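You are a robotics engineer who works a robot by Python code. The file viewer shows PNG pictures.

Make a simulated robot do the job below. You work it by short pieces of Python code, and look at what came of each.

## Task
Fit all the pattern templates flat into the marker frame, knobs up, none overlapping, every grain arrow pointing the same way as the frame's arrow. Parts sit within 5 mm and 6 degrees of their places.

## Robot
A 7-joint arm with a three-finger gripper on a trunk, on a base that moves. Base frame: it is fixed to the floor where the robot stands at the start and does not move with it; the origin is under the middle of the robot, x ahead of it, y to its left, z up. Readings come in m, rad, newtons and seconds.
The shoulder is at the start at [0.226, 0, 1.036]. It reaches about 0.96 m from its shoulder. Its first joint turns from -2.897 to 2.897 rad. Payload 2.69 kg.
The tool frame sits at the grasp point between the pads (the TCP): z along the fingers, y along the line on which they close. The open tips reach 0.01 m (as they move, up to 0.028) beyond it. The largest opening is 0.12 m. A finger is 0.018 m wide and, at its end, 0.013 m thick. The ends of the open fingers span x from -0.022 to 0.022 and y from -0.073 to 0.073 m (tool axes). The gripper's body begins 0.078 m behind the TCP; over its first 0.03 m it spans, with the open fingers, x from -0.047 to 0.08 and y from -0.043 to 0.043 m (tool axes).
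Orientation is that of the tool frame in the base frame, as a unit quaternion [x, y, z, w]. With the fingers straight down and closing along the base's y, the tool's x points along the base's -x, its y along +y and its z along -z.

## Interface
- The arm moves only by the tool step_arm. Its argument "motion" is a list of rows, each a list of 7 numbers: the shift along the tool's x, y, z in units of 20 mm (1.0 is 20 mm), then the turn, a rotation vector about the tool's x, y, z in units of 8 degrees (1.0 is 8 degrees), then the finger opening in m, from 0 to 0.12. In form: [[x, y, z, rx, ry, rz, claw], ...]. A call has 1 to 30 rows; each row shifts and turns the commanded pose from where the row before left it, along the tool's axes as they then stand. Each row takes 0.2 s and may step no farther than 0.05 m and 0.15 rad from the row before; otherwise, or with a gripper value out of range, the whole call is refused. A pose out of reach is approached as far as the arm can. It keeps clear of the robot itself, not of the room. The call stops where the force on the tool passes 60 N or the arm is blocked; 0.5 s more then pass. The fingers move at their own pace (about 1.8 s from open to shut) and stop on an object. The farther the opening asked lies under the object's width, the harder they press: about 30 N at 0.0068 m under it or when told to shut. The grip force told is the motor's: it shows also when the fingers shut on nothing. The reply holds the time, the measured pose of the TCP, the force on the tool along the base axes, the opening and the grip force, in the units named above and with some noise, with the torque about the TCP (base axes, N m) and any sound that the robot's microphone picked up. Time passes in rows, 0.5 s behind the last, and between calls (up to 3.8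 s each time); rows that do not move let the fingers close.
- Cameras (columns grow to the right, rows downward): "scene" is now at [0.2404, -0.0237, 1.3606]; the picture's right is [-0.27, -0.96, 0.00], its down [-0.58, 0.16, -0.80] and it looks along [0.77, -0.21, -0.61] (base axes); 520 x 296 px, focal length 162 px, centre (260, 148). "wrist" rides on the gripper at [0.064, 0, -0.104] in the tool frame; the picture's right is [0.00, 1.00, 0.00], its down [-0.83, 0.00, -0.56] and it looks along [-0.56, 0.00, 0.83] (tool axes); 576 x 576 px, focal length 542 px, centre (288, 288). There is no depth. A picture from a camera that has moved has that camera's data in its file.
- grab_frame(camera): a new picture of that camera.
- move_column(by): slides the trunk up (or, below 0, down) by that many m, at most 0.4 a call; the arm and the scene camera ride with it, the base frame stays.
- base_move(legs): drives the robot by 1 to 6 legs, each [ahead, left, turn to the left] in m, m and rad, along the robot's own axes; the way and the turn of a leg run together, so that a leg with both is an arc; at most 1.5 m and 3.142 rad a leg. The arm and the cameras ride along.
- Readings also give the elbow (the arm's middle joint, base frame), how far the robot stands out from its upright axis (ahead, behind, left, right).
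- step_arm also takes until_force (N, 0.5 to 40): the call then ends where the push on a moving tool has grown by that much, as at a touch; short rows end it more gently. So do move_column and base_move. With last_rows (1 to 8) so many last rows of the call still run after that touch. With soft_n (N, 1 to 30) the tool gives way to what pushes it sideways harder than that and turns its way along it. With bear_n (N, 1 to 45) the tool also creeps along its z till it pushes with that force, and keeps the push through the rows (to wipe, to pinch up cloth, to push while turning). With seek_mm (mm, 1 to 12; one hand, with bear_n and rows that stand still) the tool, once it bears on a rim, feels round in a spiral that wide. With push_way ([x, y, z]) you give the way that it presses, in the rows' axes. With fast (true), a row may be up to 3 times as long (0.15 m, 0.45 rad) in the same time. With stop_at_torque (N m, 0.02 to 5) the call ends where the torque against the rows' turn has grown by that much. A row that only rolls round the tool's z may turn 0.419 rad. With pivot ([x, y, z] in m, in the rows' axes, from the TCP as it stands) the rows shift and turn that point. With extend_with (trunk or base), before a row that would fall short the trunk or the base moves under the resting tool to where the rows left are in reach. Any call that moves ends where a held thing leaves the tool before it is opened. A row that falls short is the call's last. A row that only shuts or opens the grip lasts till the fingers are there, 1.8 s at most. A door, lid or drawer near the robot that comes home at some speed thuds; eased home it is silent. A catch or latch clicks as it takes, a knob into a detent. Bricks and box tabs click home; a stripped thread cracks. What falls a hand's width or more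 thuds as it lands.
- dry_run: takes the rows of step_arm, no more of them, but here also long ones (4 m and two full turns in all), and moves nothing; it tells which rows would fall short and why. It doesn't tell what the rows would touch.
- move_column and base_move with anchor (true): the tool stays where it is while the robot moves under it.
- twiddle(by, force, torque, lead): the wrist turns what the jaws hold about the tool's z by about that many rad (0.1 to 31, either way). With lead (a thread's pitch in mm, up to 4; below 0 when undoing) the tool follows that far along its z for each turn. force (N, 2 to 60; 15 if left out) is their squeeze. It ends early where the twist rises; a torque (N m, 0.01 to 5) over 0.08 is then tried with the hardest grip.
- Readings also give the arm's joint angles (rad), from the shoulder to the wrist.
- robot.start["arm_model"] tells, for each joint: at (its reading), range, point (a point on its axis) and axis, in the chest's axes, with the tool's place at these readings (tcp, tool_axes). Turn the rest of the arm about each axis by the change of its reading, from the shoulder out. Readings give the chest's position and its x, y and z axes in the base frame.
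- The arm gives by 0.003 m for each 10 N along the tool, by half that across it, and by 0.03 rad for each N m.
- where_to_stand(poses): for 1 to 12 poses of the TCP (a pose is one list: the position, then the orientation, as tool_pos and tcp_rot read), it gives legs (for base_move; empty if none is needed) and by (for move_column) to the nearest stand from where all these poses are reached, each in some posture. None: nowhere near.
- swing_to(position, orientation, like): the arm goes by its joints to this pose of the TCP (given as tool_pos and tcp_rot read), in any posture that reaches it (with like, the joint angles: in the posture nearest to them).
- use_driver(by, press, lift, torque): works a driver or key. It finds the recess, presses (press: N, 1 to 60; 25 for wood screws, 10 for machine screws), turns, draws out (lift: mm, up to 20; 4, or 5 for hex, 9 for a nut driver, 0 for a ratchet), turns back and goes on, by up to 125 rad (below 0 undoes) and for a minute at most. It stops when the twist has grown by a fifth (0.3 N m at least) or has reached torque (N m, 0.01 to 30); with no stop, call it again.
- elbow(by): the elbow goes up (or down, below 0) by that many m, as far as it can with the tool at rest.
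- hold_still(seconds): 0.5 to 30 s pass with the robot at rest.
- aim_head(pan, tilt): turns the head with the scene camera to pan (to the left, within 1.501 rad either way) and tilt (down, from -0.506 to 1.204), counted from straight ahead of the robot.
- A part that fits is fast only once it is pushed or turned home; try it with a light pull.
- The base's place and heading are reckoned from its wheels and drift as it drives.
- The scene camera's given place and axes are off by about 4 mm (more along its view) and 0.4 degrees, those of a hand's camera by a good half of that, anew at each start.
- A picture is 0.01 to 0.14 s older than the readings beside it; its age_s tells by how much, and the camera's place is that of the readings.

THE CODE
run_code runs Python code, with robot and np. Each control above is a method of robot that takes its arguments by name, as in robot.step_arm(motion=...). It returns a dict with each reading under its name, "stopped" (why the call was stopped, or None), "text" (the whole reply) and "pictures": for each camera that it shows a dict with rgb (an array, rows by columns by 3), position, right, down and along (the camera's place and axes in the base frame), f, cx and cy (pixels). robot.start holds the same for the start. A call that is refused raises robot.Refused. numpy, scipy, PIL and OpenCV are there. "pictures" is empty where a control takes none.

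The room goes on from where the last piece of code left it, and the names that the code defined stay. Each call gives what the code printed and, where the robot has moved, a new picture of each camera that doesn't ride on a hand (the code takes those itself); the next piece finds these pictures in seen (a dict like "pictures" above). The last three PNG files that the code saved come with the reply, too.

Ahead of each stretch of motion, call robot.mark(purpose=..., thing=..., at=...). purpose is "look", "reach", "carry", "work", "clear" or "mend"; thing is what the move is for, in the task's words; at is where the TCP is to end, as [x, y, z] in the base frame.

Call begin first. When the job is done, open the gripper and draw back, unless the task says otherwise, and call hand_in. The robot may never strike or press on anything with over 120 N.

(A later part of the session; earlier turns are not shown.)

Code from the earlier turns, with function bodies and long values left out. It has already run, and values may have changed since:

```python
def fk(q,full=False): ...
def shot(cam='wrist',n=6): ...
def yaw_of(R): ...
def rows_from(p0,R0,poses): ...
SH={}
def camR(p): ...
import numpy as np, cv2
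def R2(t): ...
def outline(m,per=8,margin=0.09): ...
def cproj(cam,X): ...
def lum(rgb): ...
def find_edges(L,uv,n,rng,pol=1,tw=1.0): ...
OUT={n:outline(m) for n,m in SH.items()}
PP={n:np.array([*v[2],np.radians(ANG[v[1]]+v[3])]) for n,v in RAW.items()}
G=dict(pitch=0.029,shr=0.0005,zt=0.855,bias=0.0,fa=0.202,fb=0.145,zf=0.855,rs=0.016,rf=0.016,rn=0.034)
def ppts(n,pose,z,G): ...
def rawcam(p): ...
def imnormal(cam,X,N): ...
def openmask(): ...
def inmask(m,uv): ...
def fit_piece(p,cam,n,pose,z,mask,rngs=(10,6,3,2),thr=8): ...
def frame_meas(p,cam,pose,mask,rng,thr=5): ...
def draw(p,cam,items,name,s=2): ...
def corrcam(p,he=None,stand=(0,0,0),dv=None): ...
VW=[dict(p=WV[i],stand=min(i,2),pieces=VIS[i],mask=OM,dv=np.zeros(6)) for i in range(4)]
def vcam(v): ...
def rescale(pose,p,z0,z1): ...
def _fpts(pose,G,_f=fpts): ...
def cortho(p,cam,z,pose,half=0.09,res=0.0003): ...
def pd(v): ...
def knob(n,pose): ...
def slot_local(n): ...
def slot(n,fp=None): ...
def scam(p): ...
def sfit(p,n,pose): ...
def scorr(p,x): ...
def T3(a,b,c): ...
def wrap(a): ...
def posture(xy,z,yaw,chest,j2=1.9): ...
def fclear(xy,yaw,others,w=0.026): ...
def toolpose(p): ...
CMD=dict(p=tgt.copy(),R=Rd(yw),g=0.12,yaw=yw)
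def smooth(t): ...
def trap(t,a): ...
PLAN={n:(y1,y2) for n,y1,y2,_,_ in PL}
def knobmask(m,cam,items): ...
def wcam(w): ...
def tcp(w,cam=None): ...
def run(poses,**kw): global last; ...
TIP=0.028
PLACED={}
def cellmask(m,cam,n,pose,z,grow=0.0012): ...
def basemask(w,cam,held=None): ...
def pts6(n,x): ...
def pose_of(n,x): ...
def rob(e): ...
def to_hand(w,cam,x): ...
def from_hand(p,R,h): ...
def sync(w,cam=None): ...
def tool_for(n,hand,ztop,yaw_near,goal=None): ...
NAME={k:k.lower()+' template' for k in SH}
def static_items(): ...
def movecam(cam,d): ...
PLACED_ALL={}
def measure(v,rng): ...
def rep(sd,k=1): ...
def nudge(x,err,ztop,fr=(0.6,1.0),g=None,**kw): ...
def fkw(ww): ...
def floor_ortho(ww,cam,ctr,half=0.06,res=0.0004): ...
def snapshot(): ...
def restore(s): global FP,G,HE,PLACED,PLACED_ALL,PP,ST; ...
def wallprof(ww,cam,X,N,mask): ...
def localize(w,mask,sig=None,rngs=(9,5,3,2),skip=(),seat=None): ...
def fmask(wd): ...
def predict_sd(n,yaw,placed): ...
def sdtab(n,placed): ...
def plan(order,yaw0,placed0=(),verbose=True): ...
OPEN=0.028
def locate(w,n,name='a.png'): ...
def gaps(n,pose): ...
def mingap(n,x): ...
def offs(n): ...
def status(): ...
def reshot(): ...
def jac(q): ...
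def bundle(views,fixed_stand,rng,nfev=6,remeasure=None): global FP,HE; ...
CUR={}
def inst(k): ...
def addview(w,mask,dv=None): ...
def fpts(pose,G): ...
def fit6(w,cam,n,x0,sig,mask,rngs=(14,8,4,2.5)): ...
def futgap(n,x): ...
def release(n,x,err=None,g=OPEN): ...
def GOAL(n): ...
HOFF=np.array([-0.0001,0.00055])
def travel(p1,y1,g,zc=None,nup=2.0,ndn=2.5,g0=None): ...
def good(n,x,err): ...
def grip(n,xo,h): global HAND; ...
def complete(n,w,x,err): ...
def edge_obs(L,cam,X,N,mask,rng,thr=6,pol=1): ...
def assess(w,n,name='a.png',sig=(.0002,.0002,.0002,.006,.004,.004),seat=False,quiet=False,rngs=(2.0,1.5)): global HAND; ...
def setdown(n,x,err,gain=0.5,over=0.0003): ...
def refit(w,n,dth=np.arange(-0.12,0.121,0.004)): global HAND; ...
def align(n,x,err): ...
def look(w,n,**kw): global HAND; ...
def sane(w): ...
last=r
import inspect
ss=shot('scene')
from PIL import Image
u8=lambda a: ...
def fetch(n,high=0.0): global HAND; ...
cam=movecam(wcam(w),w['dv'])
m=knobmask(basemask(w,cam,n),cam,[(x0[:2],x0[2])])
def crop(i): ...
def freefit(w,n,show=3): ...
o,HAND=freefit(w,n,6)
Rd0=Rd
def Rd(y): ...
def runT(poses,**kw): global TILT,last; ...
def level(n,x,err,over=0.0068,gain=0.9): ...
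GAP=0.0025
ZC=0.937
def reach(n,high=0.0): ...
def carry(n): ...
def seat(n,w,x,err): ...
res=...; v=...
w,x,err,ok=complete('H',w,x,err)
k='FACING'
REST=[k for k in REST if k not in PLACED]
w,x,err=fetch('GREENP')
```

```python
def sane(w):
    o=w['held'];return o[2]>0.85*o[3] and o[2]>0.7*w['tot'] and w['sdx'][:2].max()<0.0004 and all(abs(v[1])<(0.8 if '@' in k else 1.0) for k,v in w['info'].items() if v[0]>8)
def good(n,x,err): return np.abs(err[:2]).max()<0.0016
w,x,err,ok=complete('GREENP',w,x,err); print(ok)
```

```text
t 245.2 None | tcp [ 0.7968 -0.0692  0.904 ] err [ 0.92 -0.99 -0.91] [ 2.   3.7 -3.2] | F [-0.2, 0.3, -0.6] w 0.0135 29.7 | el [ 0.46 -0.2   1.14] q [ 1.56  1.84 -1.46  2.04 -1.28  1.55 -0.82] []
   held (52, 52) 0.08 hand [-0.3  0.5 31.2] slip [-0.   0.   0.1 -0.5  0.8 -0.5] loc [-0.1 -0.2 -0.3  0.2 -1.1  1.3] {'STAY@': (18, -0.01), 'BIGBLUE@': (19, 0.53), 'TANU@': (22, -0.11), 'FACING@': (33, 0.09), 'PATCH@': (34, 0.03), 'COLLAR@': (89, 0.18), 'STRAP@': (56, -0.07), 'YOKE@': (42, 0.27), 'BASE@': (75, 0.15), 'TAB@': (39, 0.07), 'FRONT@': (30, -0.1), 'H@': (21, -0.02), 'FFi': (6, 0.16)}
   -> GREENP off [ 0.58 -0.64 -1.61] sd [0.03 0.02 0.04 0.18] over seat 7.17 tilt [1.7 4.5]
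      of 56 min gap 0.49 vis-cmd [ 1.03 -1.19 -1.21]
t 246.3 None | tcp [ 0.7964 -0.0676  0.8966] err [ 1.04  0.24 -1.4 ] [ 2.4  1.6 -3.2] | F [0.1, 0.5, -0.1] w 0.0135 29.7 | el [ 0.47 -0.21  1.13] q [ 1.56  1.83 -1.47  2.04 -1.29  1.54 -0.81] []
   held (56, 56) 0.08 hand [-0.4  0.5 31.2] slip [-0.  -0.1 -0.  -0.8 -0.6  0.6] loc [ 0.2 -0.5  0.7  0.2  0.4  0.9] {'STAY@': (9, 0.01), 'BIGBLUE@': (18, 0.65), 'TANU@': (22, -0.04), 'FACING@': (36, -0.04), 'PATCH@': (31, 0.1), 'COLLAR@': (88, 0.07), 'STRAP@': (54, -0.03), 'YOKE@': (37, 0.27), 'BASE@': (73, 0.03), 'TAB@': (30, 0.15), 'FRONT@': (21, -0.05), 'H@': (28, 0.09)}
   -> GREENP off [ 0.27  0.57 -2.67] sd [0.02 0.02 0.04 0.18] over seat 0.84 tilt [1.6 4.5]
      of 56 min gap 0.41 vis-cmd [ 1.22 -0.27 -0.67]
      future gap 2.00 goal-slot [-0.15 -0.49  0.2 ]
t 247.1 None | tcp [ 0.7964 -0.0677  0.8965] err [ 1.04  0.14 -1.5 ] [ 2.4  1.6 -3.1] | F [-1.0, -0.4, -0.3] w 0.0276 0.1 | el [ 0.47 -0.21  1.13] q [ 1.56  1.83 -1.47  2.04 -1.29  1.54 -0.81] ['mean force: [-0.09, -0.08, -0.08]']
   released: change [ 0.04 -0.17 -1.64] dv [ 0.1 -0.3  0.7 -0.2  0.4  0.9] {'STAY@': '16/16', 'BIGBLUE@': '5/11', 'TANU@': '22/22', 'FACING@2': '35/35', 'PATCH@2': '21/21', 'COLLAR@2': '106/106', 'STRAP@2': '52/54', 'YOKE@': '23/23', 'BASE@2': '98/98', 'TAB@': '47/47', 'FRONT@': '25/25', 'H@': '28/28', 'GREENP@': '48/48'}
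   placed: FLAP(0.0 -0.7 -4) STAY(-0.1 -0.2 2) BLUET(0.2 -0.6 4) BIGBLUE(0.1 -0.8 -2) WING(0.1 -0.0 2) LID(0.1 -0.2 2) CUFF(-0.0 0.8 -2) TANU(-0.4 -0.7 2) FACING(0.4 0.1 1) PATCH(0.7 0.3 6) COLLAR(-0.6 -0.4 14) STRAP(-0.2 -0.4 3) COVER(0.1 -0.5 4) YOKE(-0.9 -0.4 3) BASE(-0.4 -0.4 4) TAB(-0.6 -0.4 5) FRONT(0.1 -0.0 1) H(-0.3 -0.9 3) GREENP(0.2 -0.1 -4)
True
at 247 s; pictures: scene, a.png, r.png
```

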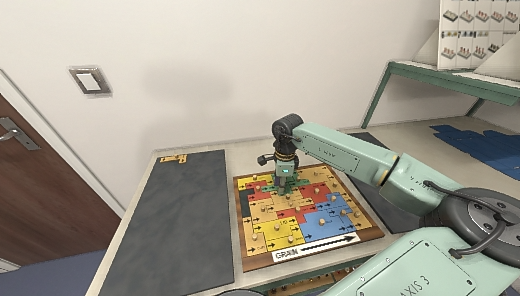

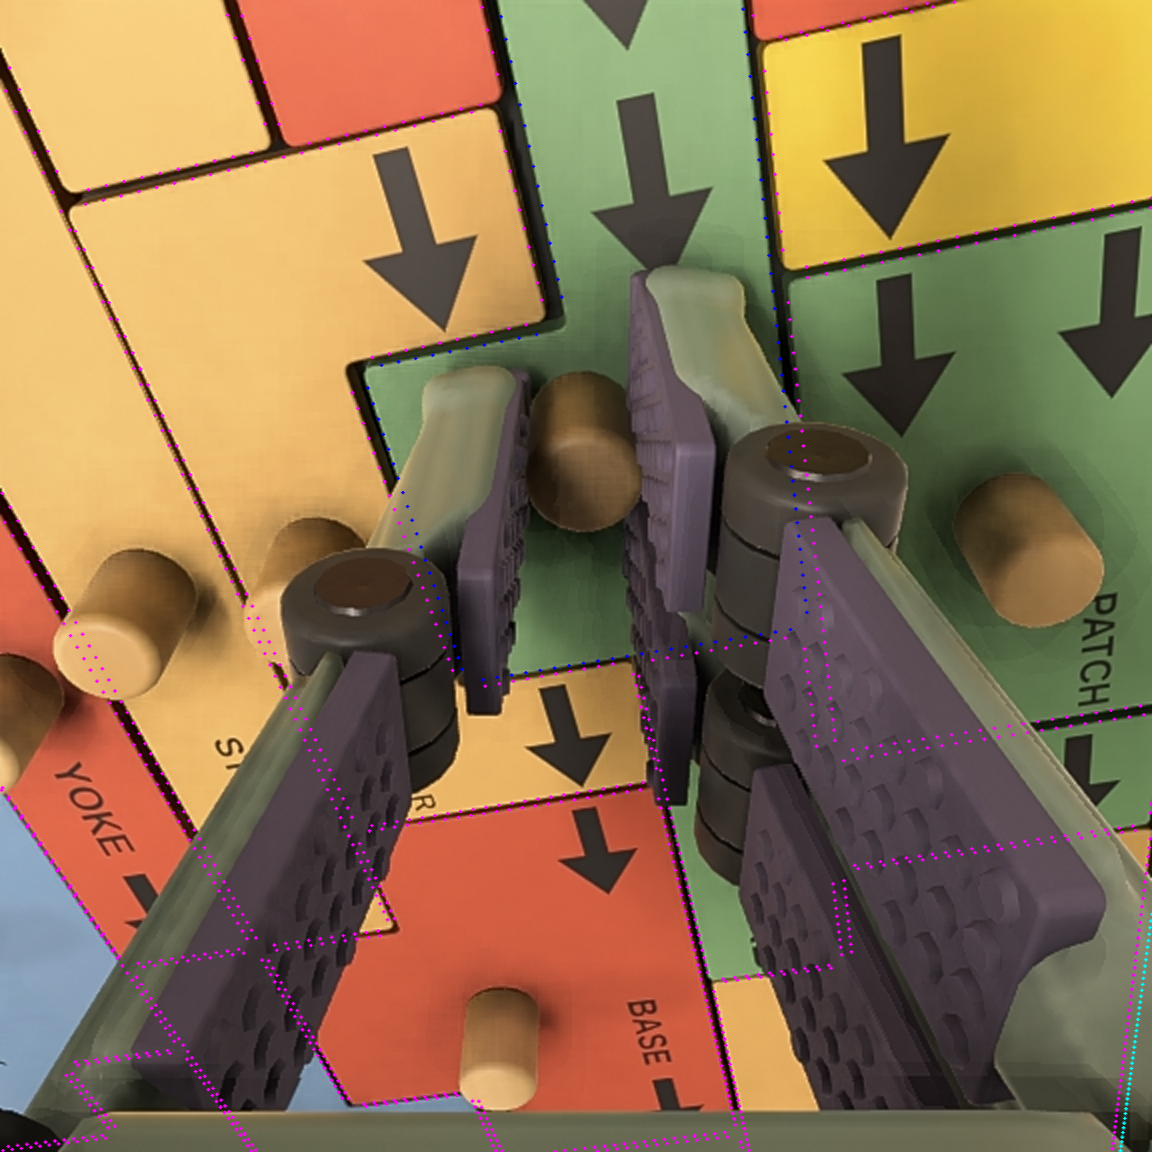

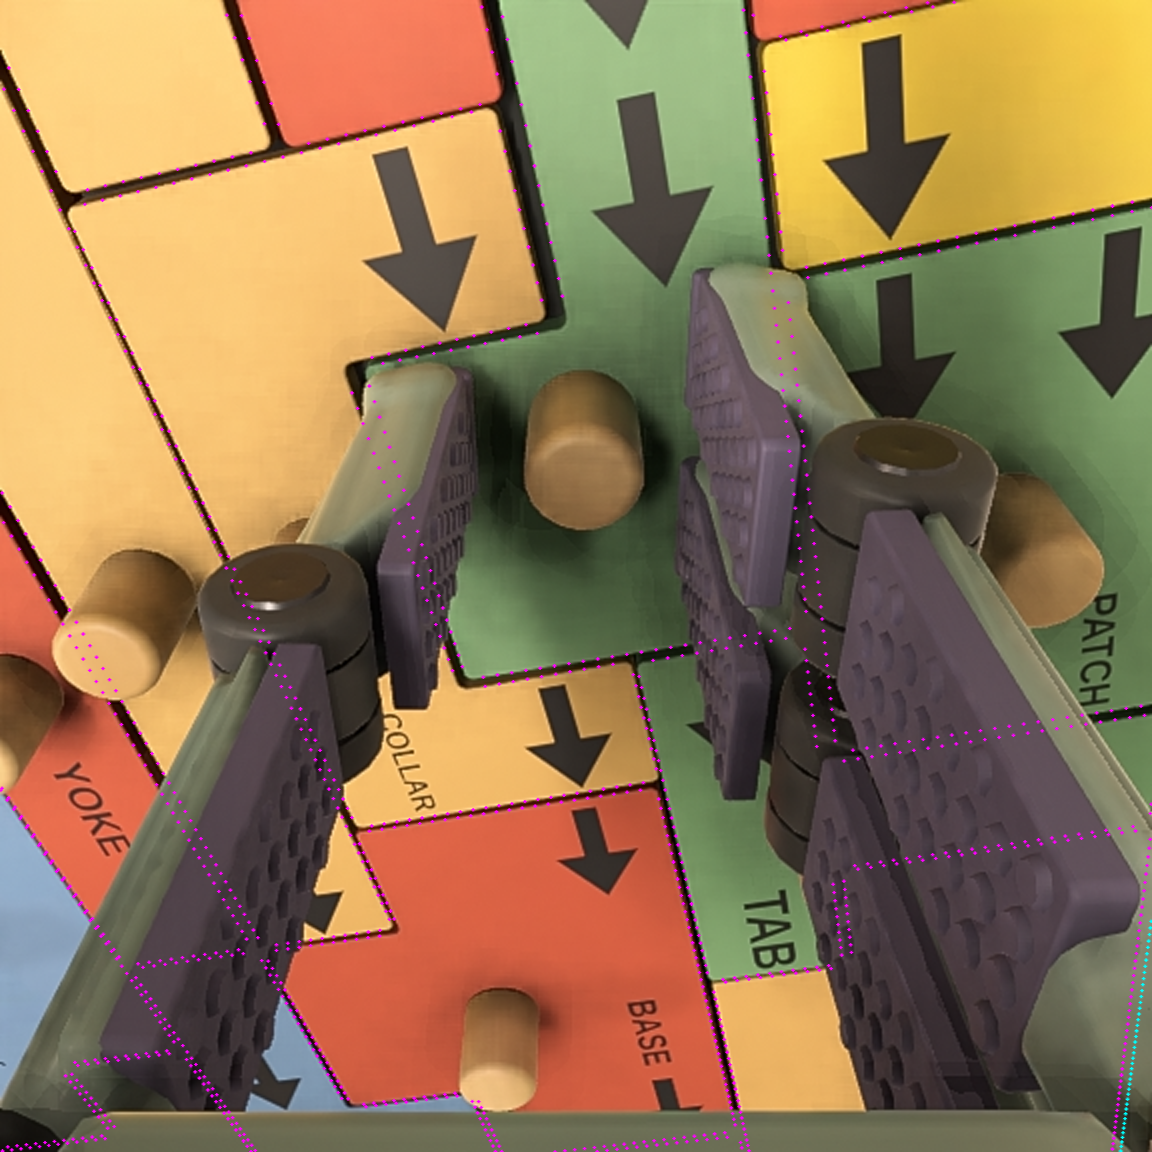

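```python
n='TANL';print(SH[n] if n in SH else None,PP[n],knob(n,PP[n]),NAME[n])
v=[v for v in VW if abs(v['p']['r']['time_s']-239.5)<0.1][0];cam=vcam(v);wv=v['p']
res=[]
m=knobmask(fmask(wv['r']['gripper_width']),cam,[(knob(n,PP[n]),G['zt']),(knob('GREENP',PP['GREENP']),G['zt'])])
for dx in(-0.004,0,0.004):
  for dy in(-0.004,0,0.004):
    o=fit6(wv,cam,n,np.r_[knob(n,PP[n])+[dx,dy],G['zt'],PP[n][2],0,0],[.005,.005,.0003,.05,.001,.001],m,rngs=(10,5,3,2));res.append(o)
res.sort(key=lambda o:-o[2])
for o in res[:5]: print(o[2:],np.round(o[0],4),np.round(o[1]*1e3,2))
o=res[0]
def kpts(xy,z0):
    a=np.linspace(0,2*np.pi,24);return np.r_[np.c_[xy[0]+.007*np.cos(a),xy[1]+.007*np.sin(a),z0+0*a],np.c_[xy[0]+.007*np.cos(a),xy[1]+.007*np.sin(a),z0+.018+0*a]]
draw(wv,cam,[(pts6(n,o[0])[0],(0,0,255)),(kpts(o[0][:2],G['zt']),(255,0,0))],'a.png')
ss=shot('scene',8);Image.fromarray(u8(ss['rgb'][140:180,145:205])).resize((1200,800),Image.BICUBIC).save('b.png')
```

```text
[[ True  True]
 [ True False]
 [ True False]
 [ True False]] [1.0736 0.3435 3.1132] [1.0872 0.3291] tan L-shaped template
Traceback (most recent call last):
  File "code124", line 2, in <module>
    v=[v for v in VW if abs(v['p']['r']['time_s']-239.5)<0.1][0];cam=vcam(v);wv=v['p']
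                            ~~~~~~^^^^^
KeyError: 'r'
at 247 s; pictures: none, as the robot has not moved
```

```python
v=[v for v in VW[50:] if abs(v['p']['r']['time_s']-239.5)<0.1][0];cam=vcam(v);wv=v['p']
res=[]
m=knobmask(fmask(wv['r']['gripper_width']),cam,[(knob(n,PP[n]),G['zt']),(knob('GREENP',PP['GREENP']),G['zt'])])
for dx in(-0.004,0,0.004):
  for dy in(-0.004,0,0.004):
    o=fit6(wv,cam,n,np.r_[knob(n,PP[n])+[dx,dy],G['zt'],PP[n][2],0,0],[.005,.005,.0003,.05,.001,.001],m,rngs=(10,5,3,2));res.append(o)
res.sort(key=lambda o:-o[2])
for o in res[:5]: print(o[2:],np.round(o[0],4),np.round(o[1]*1e3,2))
o=res[0]
def kpts(xy,z0):
    a=np.linspace(0,2*np.pi,24);return np.r_[np.c_[xy[0]+.007*np.cos(a),xy[1]+.007*np.sin(a),z0+0*a],np.c_[xy[0]+.007*np.cos(a),xy[1]+.007*np.sin(a),z0+.018+0*a]]
draw(wv,cam,[(pts6(n,o[0])[0],(0,0,255)),(kpts(o[0][:2],G['zt']),(255,0,0))],'a.png')
ss=shot('scene',8);Image.fromarray(u8(ss['rgb'][140:180,145:205])).resize((1200,800),Image.BICUBIC).save('b.png')
```

```text
(75, 75, 0.055042904004896115) [ 1.0912  0.329   0.8693  3.1125  0.0001 -0.    ] [0.29 0.15 0.24 1.94 0.92 0.95]
(75, 75, 0.05389182925186624) [ 1.0912  0.329   0.8693  3.1125  0.0001 -0.    ] [0.29 0.15 0.24 1.94 0.92 0.95]
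(75, 75, 0.05522115595393673) [1.0912 0.329  0.8693 3.1125 0.0001 0.    ] [0.29 0.15 0.24 1.94 0.92 0.95]
(75, 75, 0.05377250879776524) [ 1.0912  0.329   0.8693  3.1125  0.0001 -0.    ] [0.29 0.15 0.24 1.94 0.92 0.95]
(75, 75, 0.054665325922276686) [ 1.0912  0.329   0.8693  3.1125  0.0001 -0.    ] [0.29 0.15 0.24 1.94 0.92 0.95]
at 247 s; pictures: a.png, b.png
```

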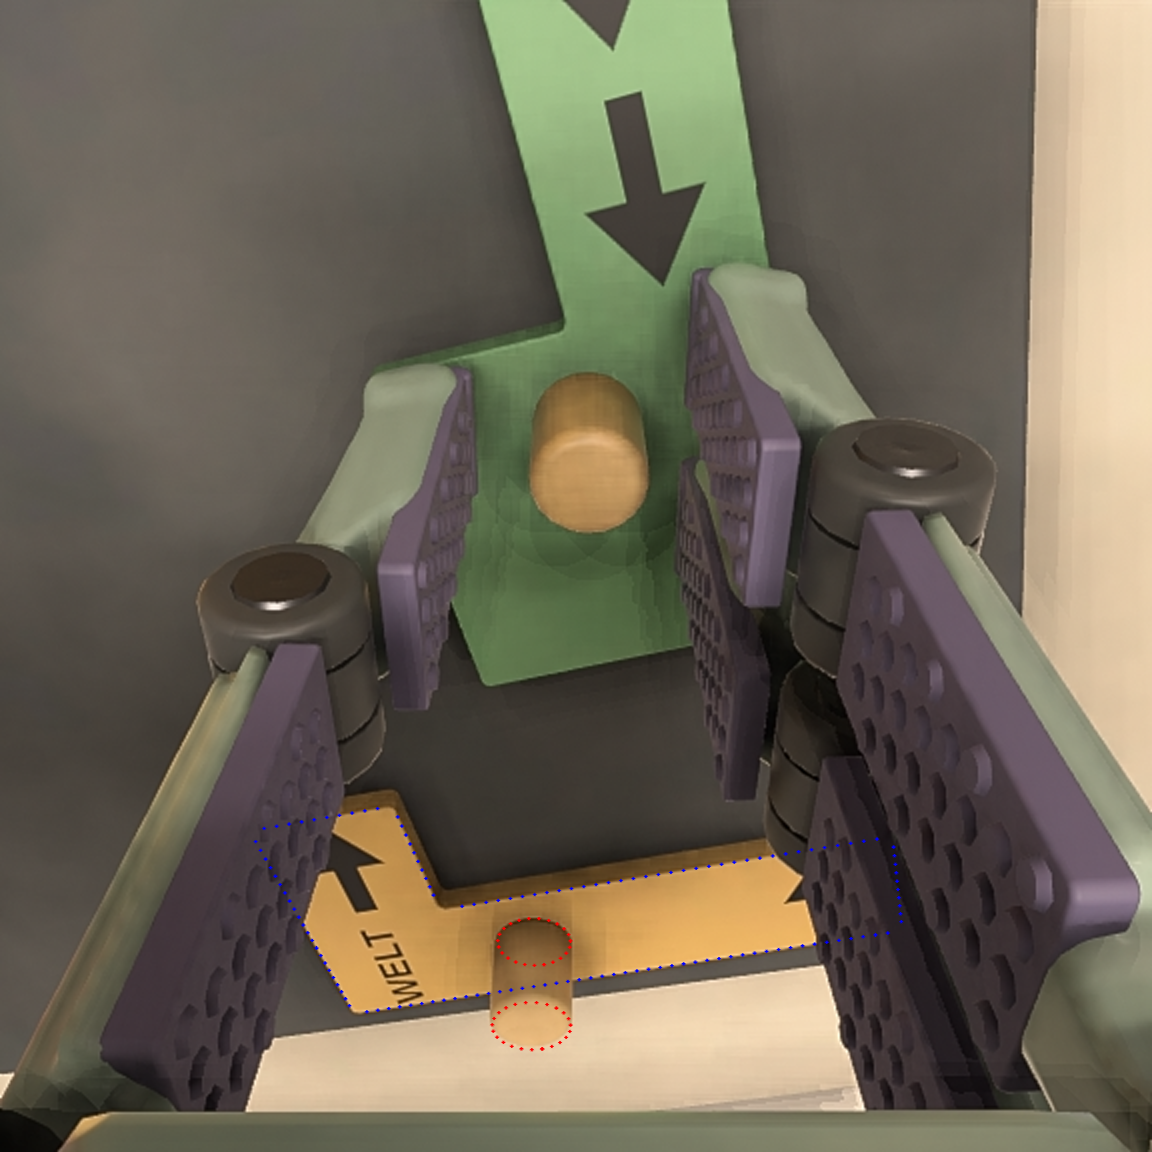

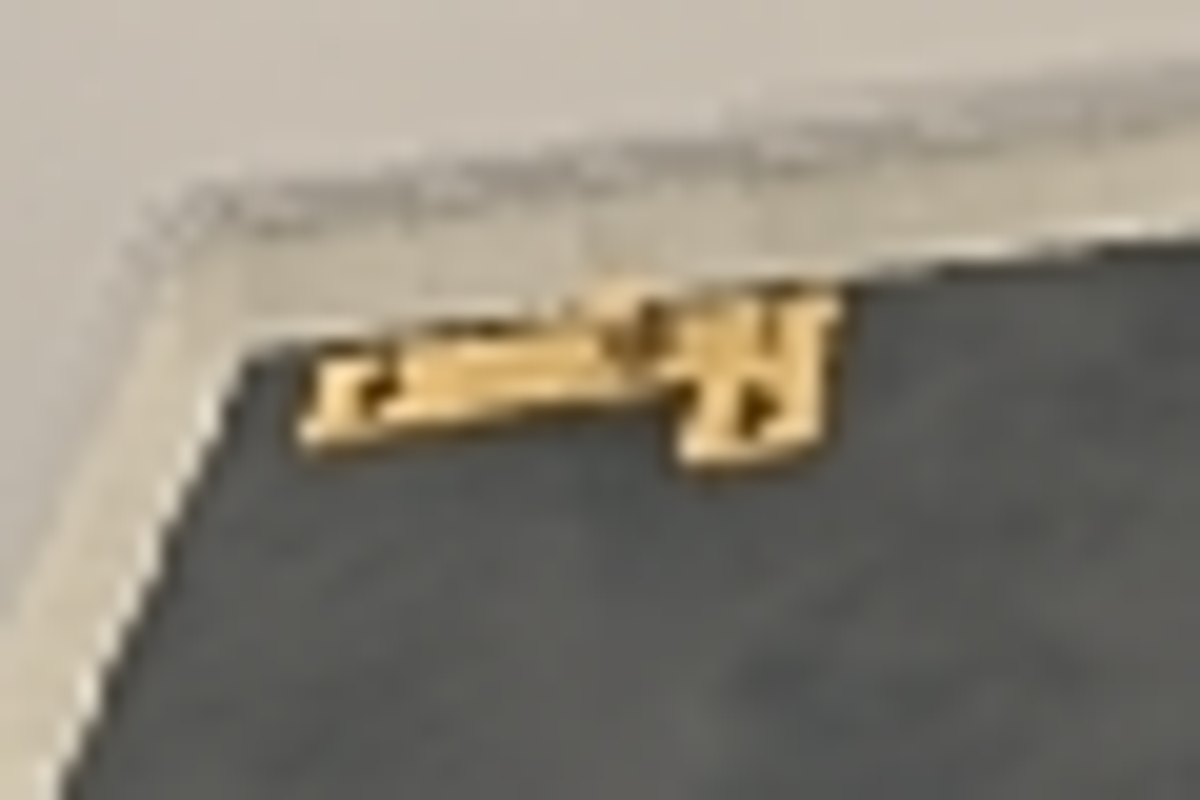

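```python
PP[n]=pose_of(n,o[0]);print(PP[n])
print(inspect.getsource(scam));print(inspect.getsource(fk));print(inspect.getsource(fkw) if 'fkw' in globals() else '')
print(robot.start['arm_model'])
Image.fromarray(u8(ss['rgb'])).resize((1560,888),Image.BICUBIC).save('a.png')
Image.fromarray(u8(ss['rgb'][95:205,235:345])).resize((1100,1100),Image.BICUBIC).save('b.png')
```

```text
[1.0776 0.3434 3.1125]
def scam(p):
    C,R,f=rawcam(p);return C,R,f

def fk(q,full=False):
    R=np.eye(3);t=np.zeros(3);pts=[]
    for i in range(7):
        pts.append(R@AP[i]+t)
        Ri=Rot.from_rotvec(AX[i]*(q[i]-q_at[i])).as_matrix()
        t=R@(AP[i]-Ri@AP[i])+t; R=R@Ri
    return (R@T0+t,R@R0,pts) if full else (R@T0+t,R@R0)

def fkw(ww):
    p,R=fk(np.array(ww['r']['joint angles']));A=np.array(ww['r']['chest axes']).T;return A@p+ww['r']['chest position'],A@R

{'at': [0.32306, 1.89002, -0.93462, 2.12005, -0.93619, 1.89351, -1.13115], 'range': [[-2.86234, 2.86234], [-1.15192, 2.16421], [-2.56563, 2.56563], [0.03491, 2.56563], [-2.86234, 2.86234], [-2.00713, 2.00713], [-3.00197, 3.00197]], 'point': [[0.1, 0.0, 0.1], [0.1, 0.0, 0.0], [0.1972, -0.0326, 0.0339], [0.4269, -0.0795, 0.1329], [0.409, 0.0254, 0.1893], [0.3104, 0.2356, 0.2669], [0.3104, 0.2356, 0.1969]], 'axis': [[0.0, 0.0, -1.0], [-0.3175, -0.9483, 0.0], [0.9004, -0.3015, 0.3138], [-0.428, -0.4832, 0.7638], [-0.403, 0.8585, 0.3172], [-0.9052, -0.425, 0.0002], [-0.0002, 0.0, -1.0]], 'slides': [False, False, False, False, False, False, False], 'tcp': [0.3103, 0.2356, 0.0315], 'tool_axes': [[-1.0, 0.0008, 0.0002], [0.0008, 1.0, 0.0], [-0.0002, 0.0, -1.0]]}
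at 247 s; pictures: a.png, b.png
```

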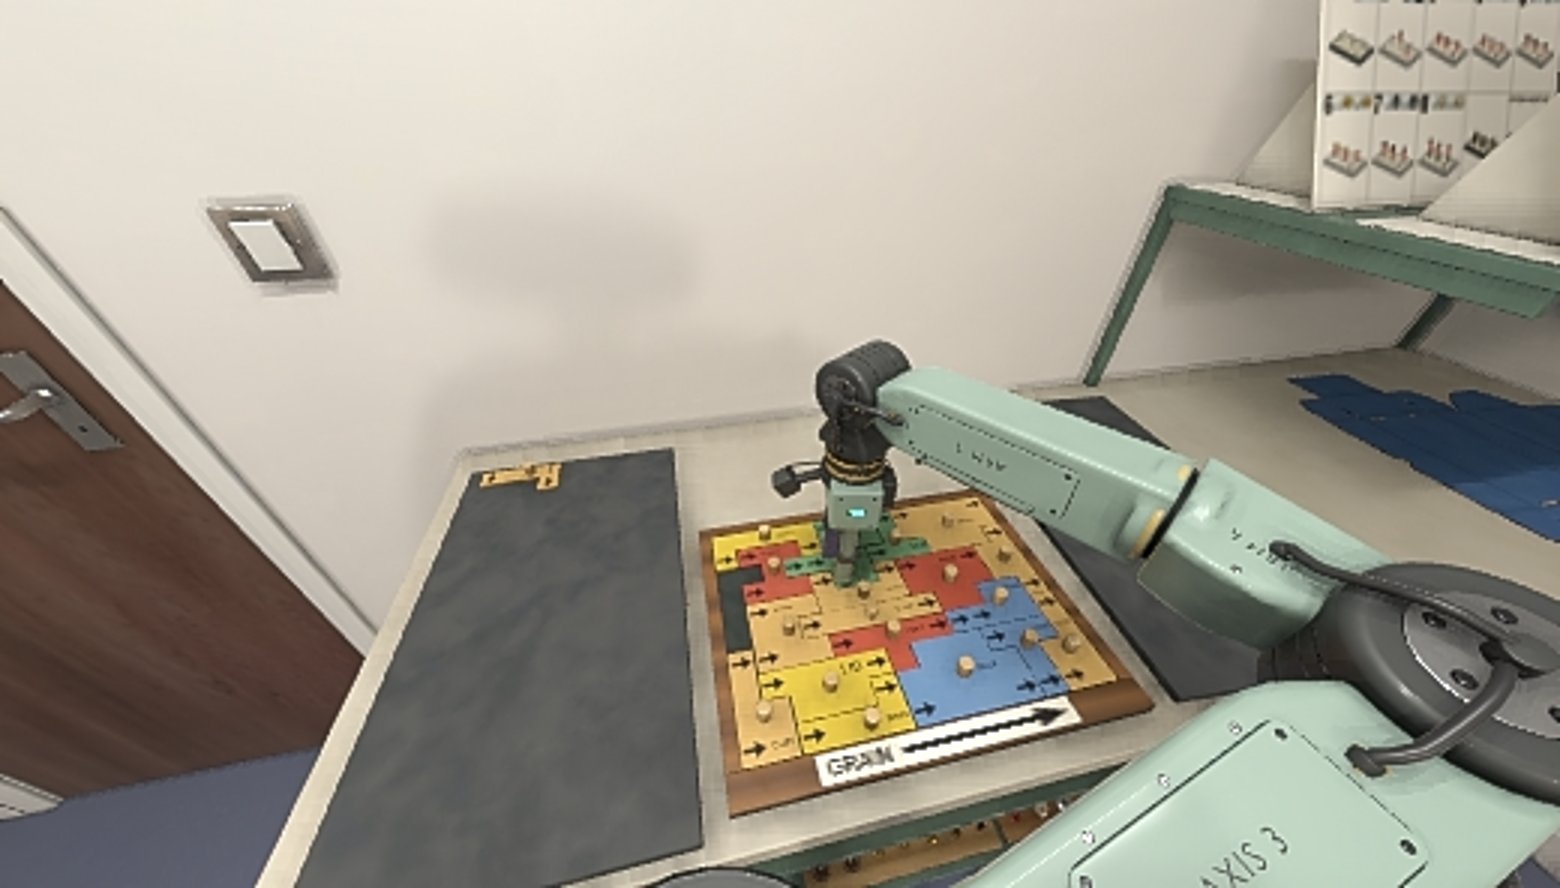

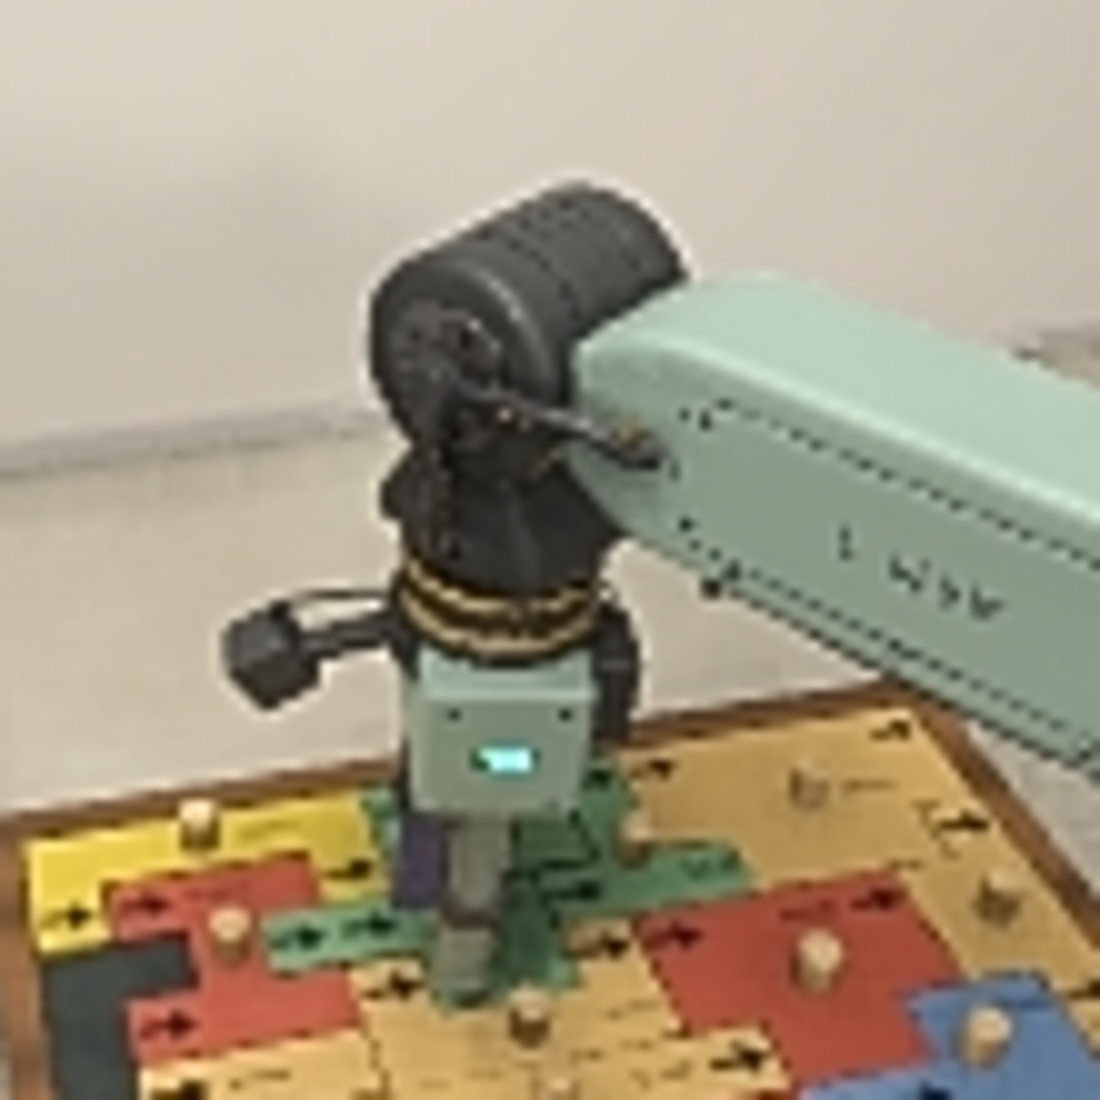

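```python
C_,R_c,f_=rawcam(ss)
def back(u,v,z):
    d=np.array(ss['right'])*(u-ss['cx'])/ss['f']+np.array(ss['down'])*(v-ss['cy'])/ss['f']+np.array(ss['along']);return np.array(ss['position'])+d*(z-ss['position'][2])/d[2]
for u,v,z in[(60,797,0),(315,748,0),(0,822,0),(460,456,.862),(810,414,.862),(1050,389,.862),(1330,352,.862)]: print(u,v,np.round(back(u/3,v/3,z),3))
A=np.array(last['chest axes']).T;cp=np.array(last['chest position']);q=np.array(last['joint angles'])
p_,R_,pts=fk(q,True);W6=A@pts[5]+cp;E=A@pts[3]+cp;ax=np.cross(A@(pts[5]-pts[4]),A@R_[:,2]);ax/=np.linalg.norm(ax);print(W6,ax)
def pr(X):
    d=X-np.array(ss['position']);return np.c_[ss['cx']+ss['f']*(d@ss['right'])/(d@ss['along']),ss['cy']+ss['f']*(d@ss['down'])/(d@ss['along'])]
import cv2
im=np.array(Image.fromarray(u8(ss['rgb'][95:205,235:345])).resize((1100,1100),Image.BICUBIC))
e1=np.cross(ax,[0,0,1]);e1/=np.linalg.norm(e1);e2=np.cross(ax,e1);a=np.linspace(0,2*np.pi,40)[:,None]
for s_ in(-1,1):
    for uv in (pr(W6+s_*0.045*ax+0.033*(np.cos(a)*e1+np.sin(a)*e2))-[235,95])*10: cv2.circle(im,(int(uv[0]),int(uv[1])),3,(255,0,0),-1)
Image.fromarray(im).save('b.png')
plan(['TANL'],CMD['yaw'],list(PLACED))
y=PLAN[n][0];p1=np.r_[knob(n,PP[n])-Rd0(y)[:2,:2]@HOFF,G['zt']+TIP+GAP]
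ps=travel(p1,y,OPEN,zc=ZC,nup=2.0,ndn=3)
print(robot.dry_run(motion=rows_from(CMD['p'],CMD['R'],[(p,Rd(y_),g) for p,y_,g in ps]))['text'])
```

```text
60 797 [1.29  1.645 0.   ]
315 748 [1.25  1.114 0.   ]
0 822 [1.265 1.736 0.   ]
460 456 [1.177 0.454 0.862]
810 414 [ 1.14  -0.136  0.862]
1050 389 [ 1.097 -0.622  0.862]
1330 352 [ 1.063 -1.338  0.862]
[ 0.7973 -0.0628  1.1317] [-0.4782  0.8782  0.003 ]
TANL     -70 18 1000.0 26.4 -1.32 -2.58 0.16
every row is in reach
at 247 s; pictures: scene, b.png
```

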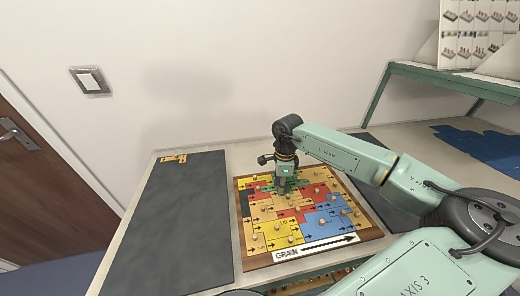

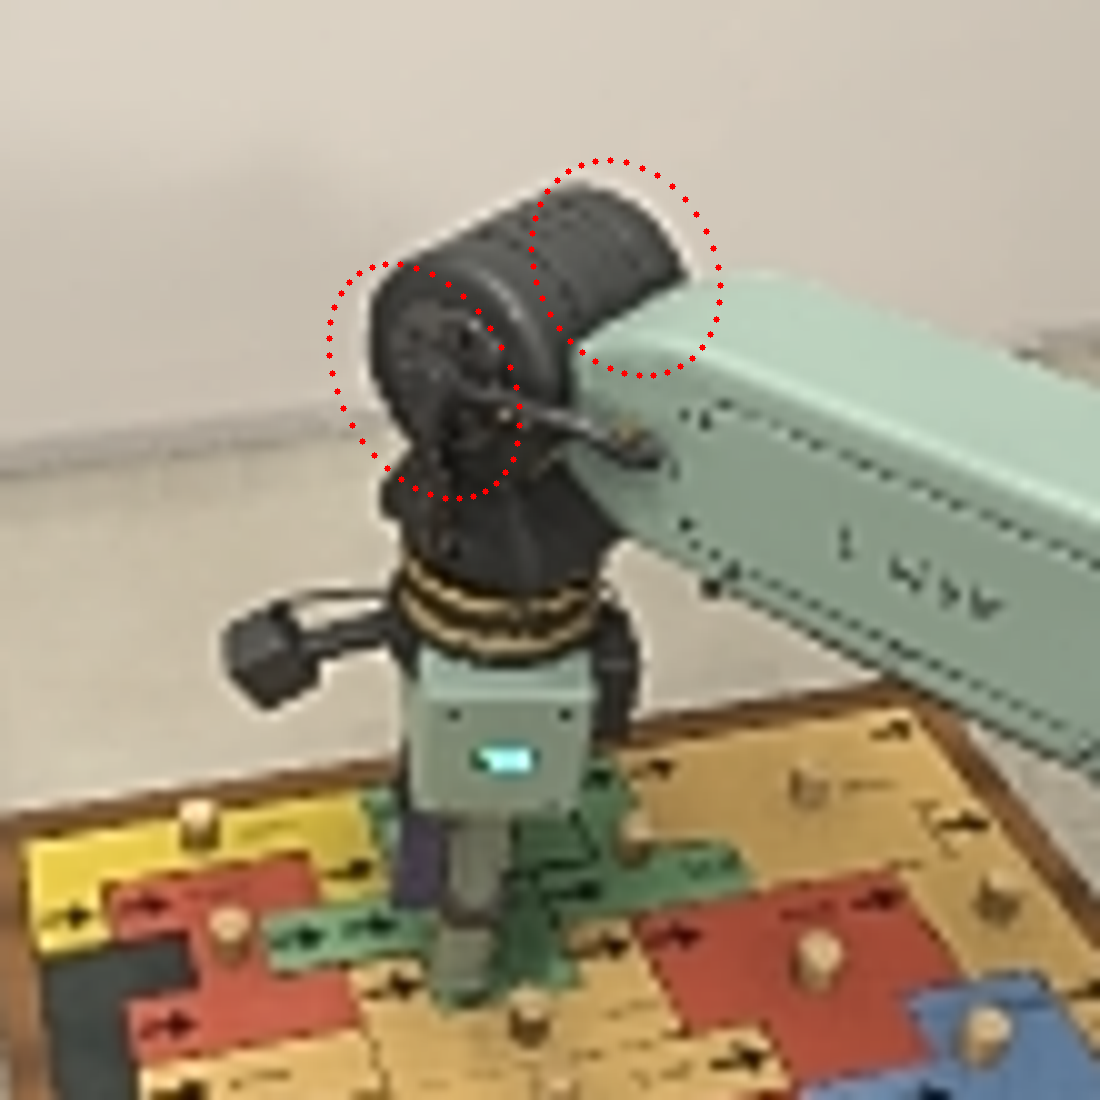

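```python
w,x,err=fetch('TANL')
```

```text
t 251.2 None | tcp [1.0915 0.3274 0.8991] err [ 0.85 -1.47 -0.65] [ 1.9  2.2 -4.8] | F [-0.3, 0.6, 0.4] w 0.0276 0.0 | el [0.78 0.16 1.1 ] q [ 0.06  1.76 -1.67  0.69 -1.37  1.65 -1.3 ] []
   locate TANL (60, 69) 0.09 vs map [ 1.01 -2.09 -0.58 -1.65] in hand [-0.81  0.54 30.42]
t 252.1 None | tcp [1.0905 0.3271 0.9005] err [-0.11 -1.74  0.73] [2.  2.7 5.2] | F [-0.6, 0.6, 0.4] w 0.0136 30.1 | el [0.78 0.16 1.1 ] q [ 0.06  1.76 -1.67  0.69 -1.37  1.65 -1.3 ] ['mean force: [-0.1, 0.01, 0.22]']
   gripped (67, 68) 0.05 hand [-0.22  0.63 30.76] turned -67.2 tilt [-0.9  0.2]
t 256.2 None | tcp [0.7894 0.07   0.9117] err [-1.72 -0.62  0.61] [ 0.7  1.  -1.9] | F [-0.1, 0.2, -0.3] w 0.0136 29.9 | el [ 0.55 -0.19  1.08] q [ 1.29  1.68 -1.31  2.2  -1.32  1.72 -2.59] []
   held (65, 67) 0.11 hand [-0.3  0.7 30.8] slip [ 0.1  0.1 -0.1 -0.9 -1.9 -1.4] loc [ 1.6 -0.6 -0.1 -0.5 -2.9  1. ] {'TANU@': (41, -0.0), 'FACING@': (40, 0.12), 'H@': (80, 0.17), 'GREENP@': (16, 0.18), 'FLi': (18, 0.35), 'FLo': (56, -0.06), 'FFi': (13, -0.3), 'FFo': (14, -0.01)}
   -> TANL off [ 0.32 -1.15 -1.72] sd [0.04 0.04 0.09 0.47] over seat 15.54 tilt [ 1. -6.]
      of 68 min gap 0.50 vis-cmd [ 0.19 -1.22  0.67]
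at 256 s; pictures: scene, g.png, a.png
```

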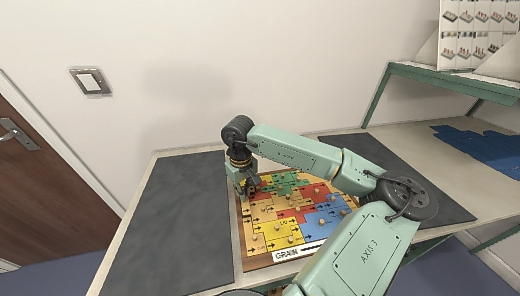

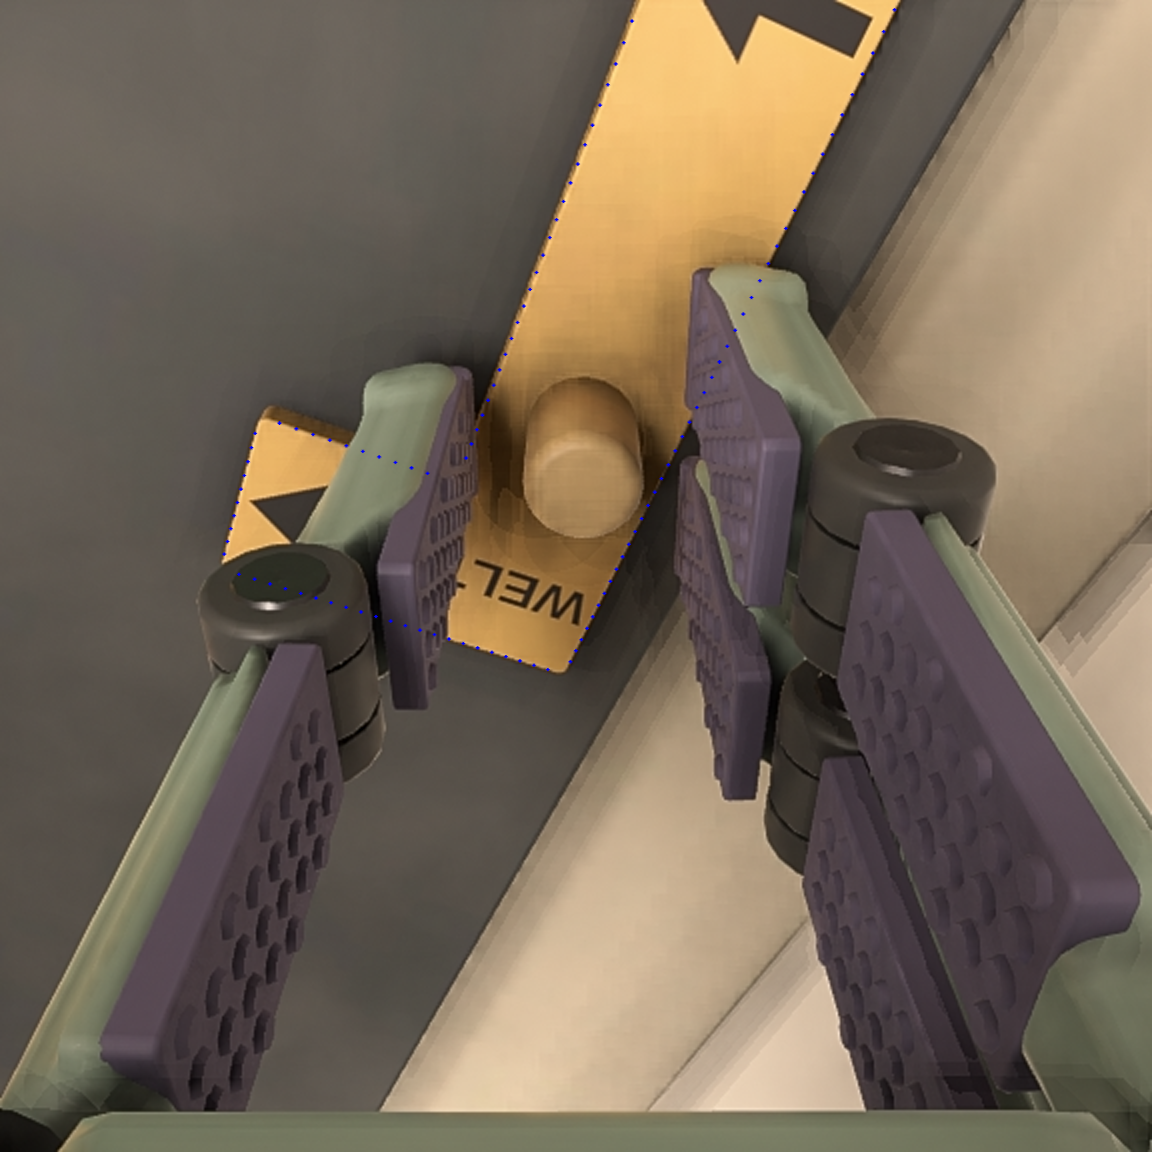

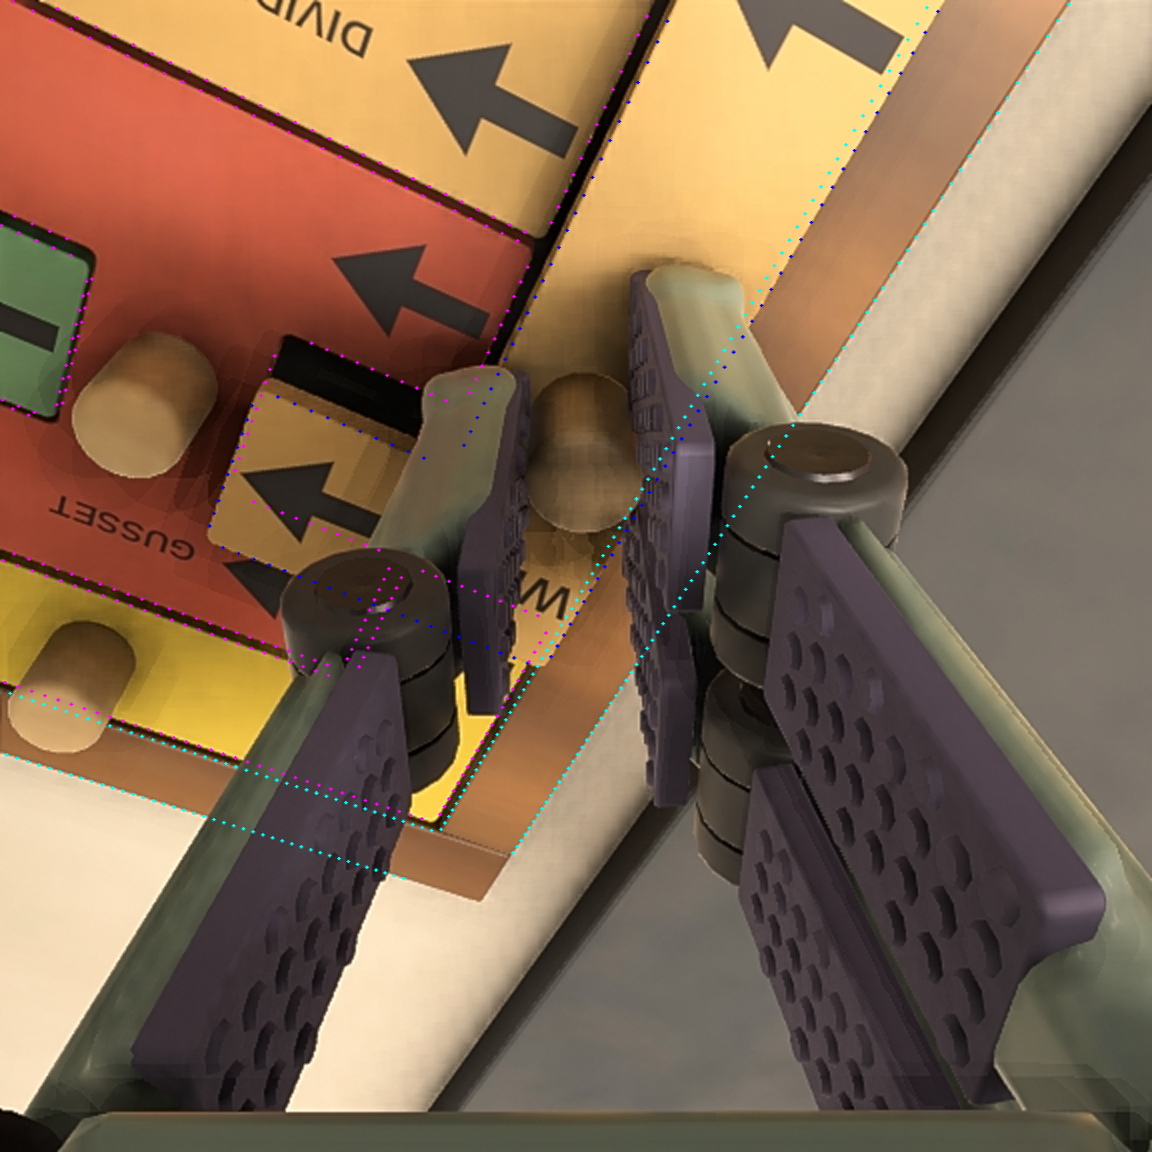

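```python
w,x,err,ok=complete('TANL',w,x,err); print(ok)
```

```text
t 256.9 None | tcp [0.7908 0.0702 0.9035] err [-0.14 -1.05  0.95] [-0.2  0.6 -0.8] | F [-0.5, 0.1, -1.0] w 0.0136 30.3 | el [ 0.56 -0.2   1.08] q [ 1.29  1.67 -1.33  2.21 -1.34  1.71 -2.59] []
   held (68, 68) 0.07 hand [-0.3  0.7 30.7] slip [-0.   0.   0.1  0.1  1.1  0.6] loc [ 0.1 -0.3 -0.8 -0.1 -2.3  0.2] {'TANU@': (41, -0.01), 'FACING@': (48, 0.07), 'H@': (75, 0.16), 'GREENP@': (13, 0.14), 'FLi': (59, 0.42), 'FLo': (56, -0.17), 'FFi': (13, -0.44), 'FFo': (16, -0.0)}
   -> TANL off [ 0.09 -0.74 -1.5 ] sd [0.04 0.03 0.08 0.45] over seat 6.71 tilt [ 1.6 -5.2]
      of 68 min gap 0.90 vis-cmd [ 0.17 -1.39  0.31]
t 257.9 None | tcp [0.7898 0.0715 0.8967] err [-0.87 -0.07  0.55] [-0.4  2.4 -1.5] | F [-0.1, 0.9, 0.0] w 0.0136 29.6 | el [ 0.55 -0.19  1.08] q [ 1.29  1.66 -1.34  2.22 -1.36  1.7  -2.58] []
   held (67, 68) 0.07 hand [-0.4  0.6 30.8] slip [ 0.1  0.  -0.   0.5 -0.5  1.3] loc [-0.  -0.2 -0.5 -0.1 -3.2  0.9] {'TANU@': (41, -0.02), 'FACING@': (49, 0.07), 'H@': (71, 0.18), 'GREENP@': (8, 0.2), 'FLi': (61, 0.33), 'FLo': (56, -0.2), 'FFi': (11, -0.53), 'FFo': (14, 0.02)}
   -> TANL off [-0.83  0.75 -0.92] sd [0.05 0.02 0.08 0.43] over seat 0.18 tilt [ 0.9 -3. ]
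      of 68 min gap 0.54 vis-cmd [-0.58 -0.27  0.22]
      future gap 2.00 goal-slot [-0.18 -0.58 -2.31]
t 258.7 None | tcp [0.7899 0.0715 0.8968] err [-0.85 -0.05  0.67] [-0.3  2.2 -1.3] | F [0.8, -0.8, -0.4] w 0.0276 0.0 | el [ 0.55 -0.19  1.08] q [ 1.29  1.66 -1.34  2.22 -1.36  1.7  -2.58] ['mean force: [0.0, 0.12, -0.44]']
   released: change [ 0.01 -0.24  1.01] dv [-0.1 -0.3 -0.3  0.3 -1.8  0.4] {'TANU@': '41/41', 'FACING@2': '48/48', 'H@': '55/65', 'GREENP@': '8/8', 'TANL@': '63/66', 'F': '137/145'}
   placed: FLAP(0.0 -0.7 -4) STAY(-0.1 -0.2 2) BLUET(0.2 -0.6 4) BIGBLUE(0.1 -0.8 -2) WING(0.1 -0.0 2) LID(0.1 -0.2 2) CUFF(-0.0 0.9 -2) TANU(-0.3 -0.8 2) FACING(0.4 -0.0 0) PATCH(0.7 0.2 6) COLLAR(-0.6 -0.4 14) STRAP(-0.2 -0.5 3) COVER(0.0 -0.5 3) YOKE(-0.9 -0.4 3) BASE(-0.4 -0.4 4) TAB(-0.6 -0.4 5) FRONT(0.1 -0.1 1) H(-0.3 -1.0 2) GREENP(0.2 -0.2 -6) TANL(-1.0 -0.1 -2)
True
at 259 s; pictures: scene, a.png, r.png
```

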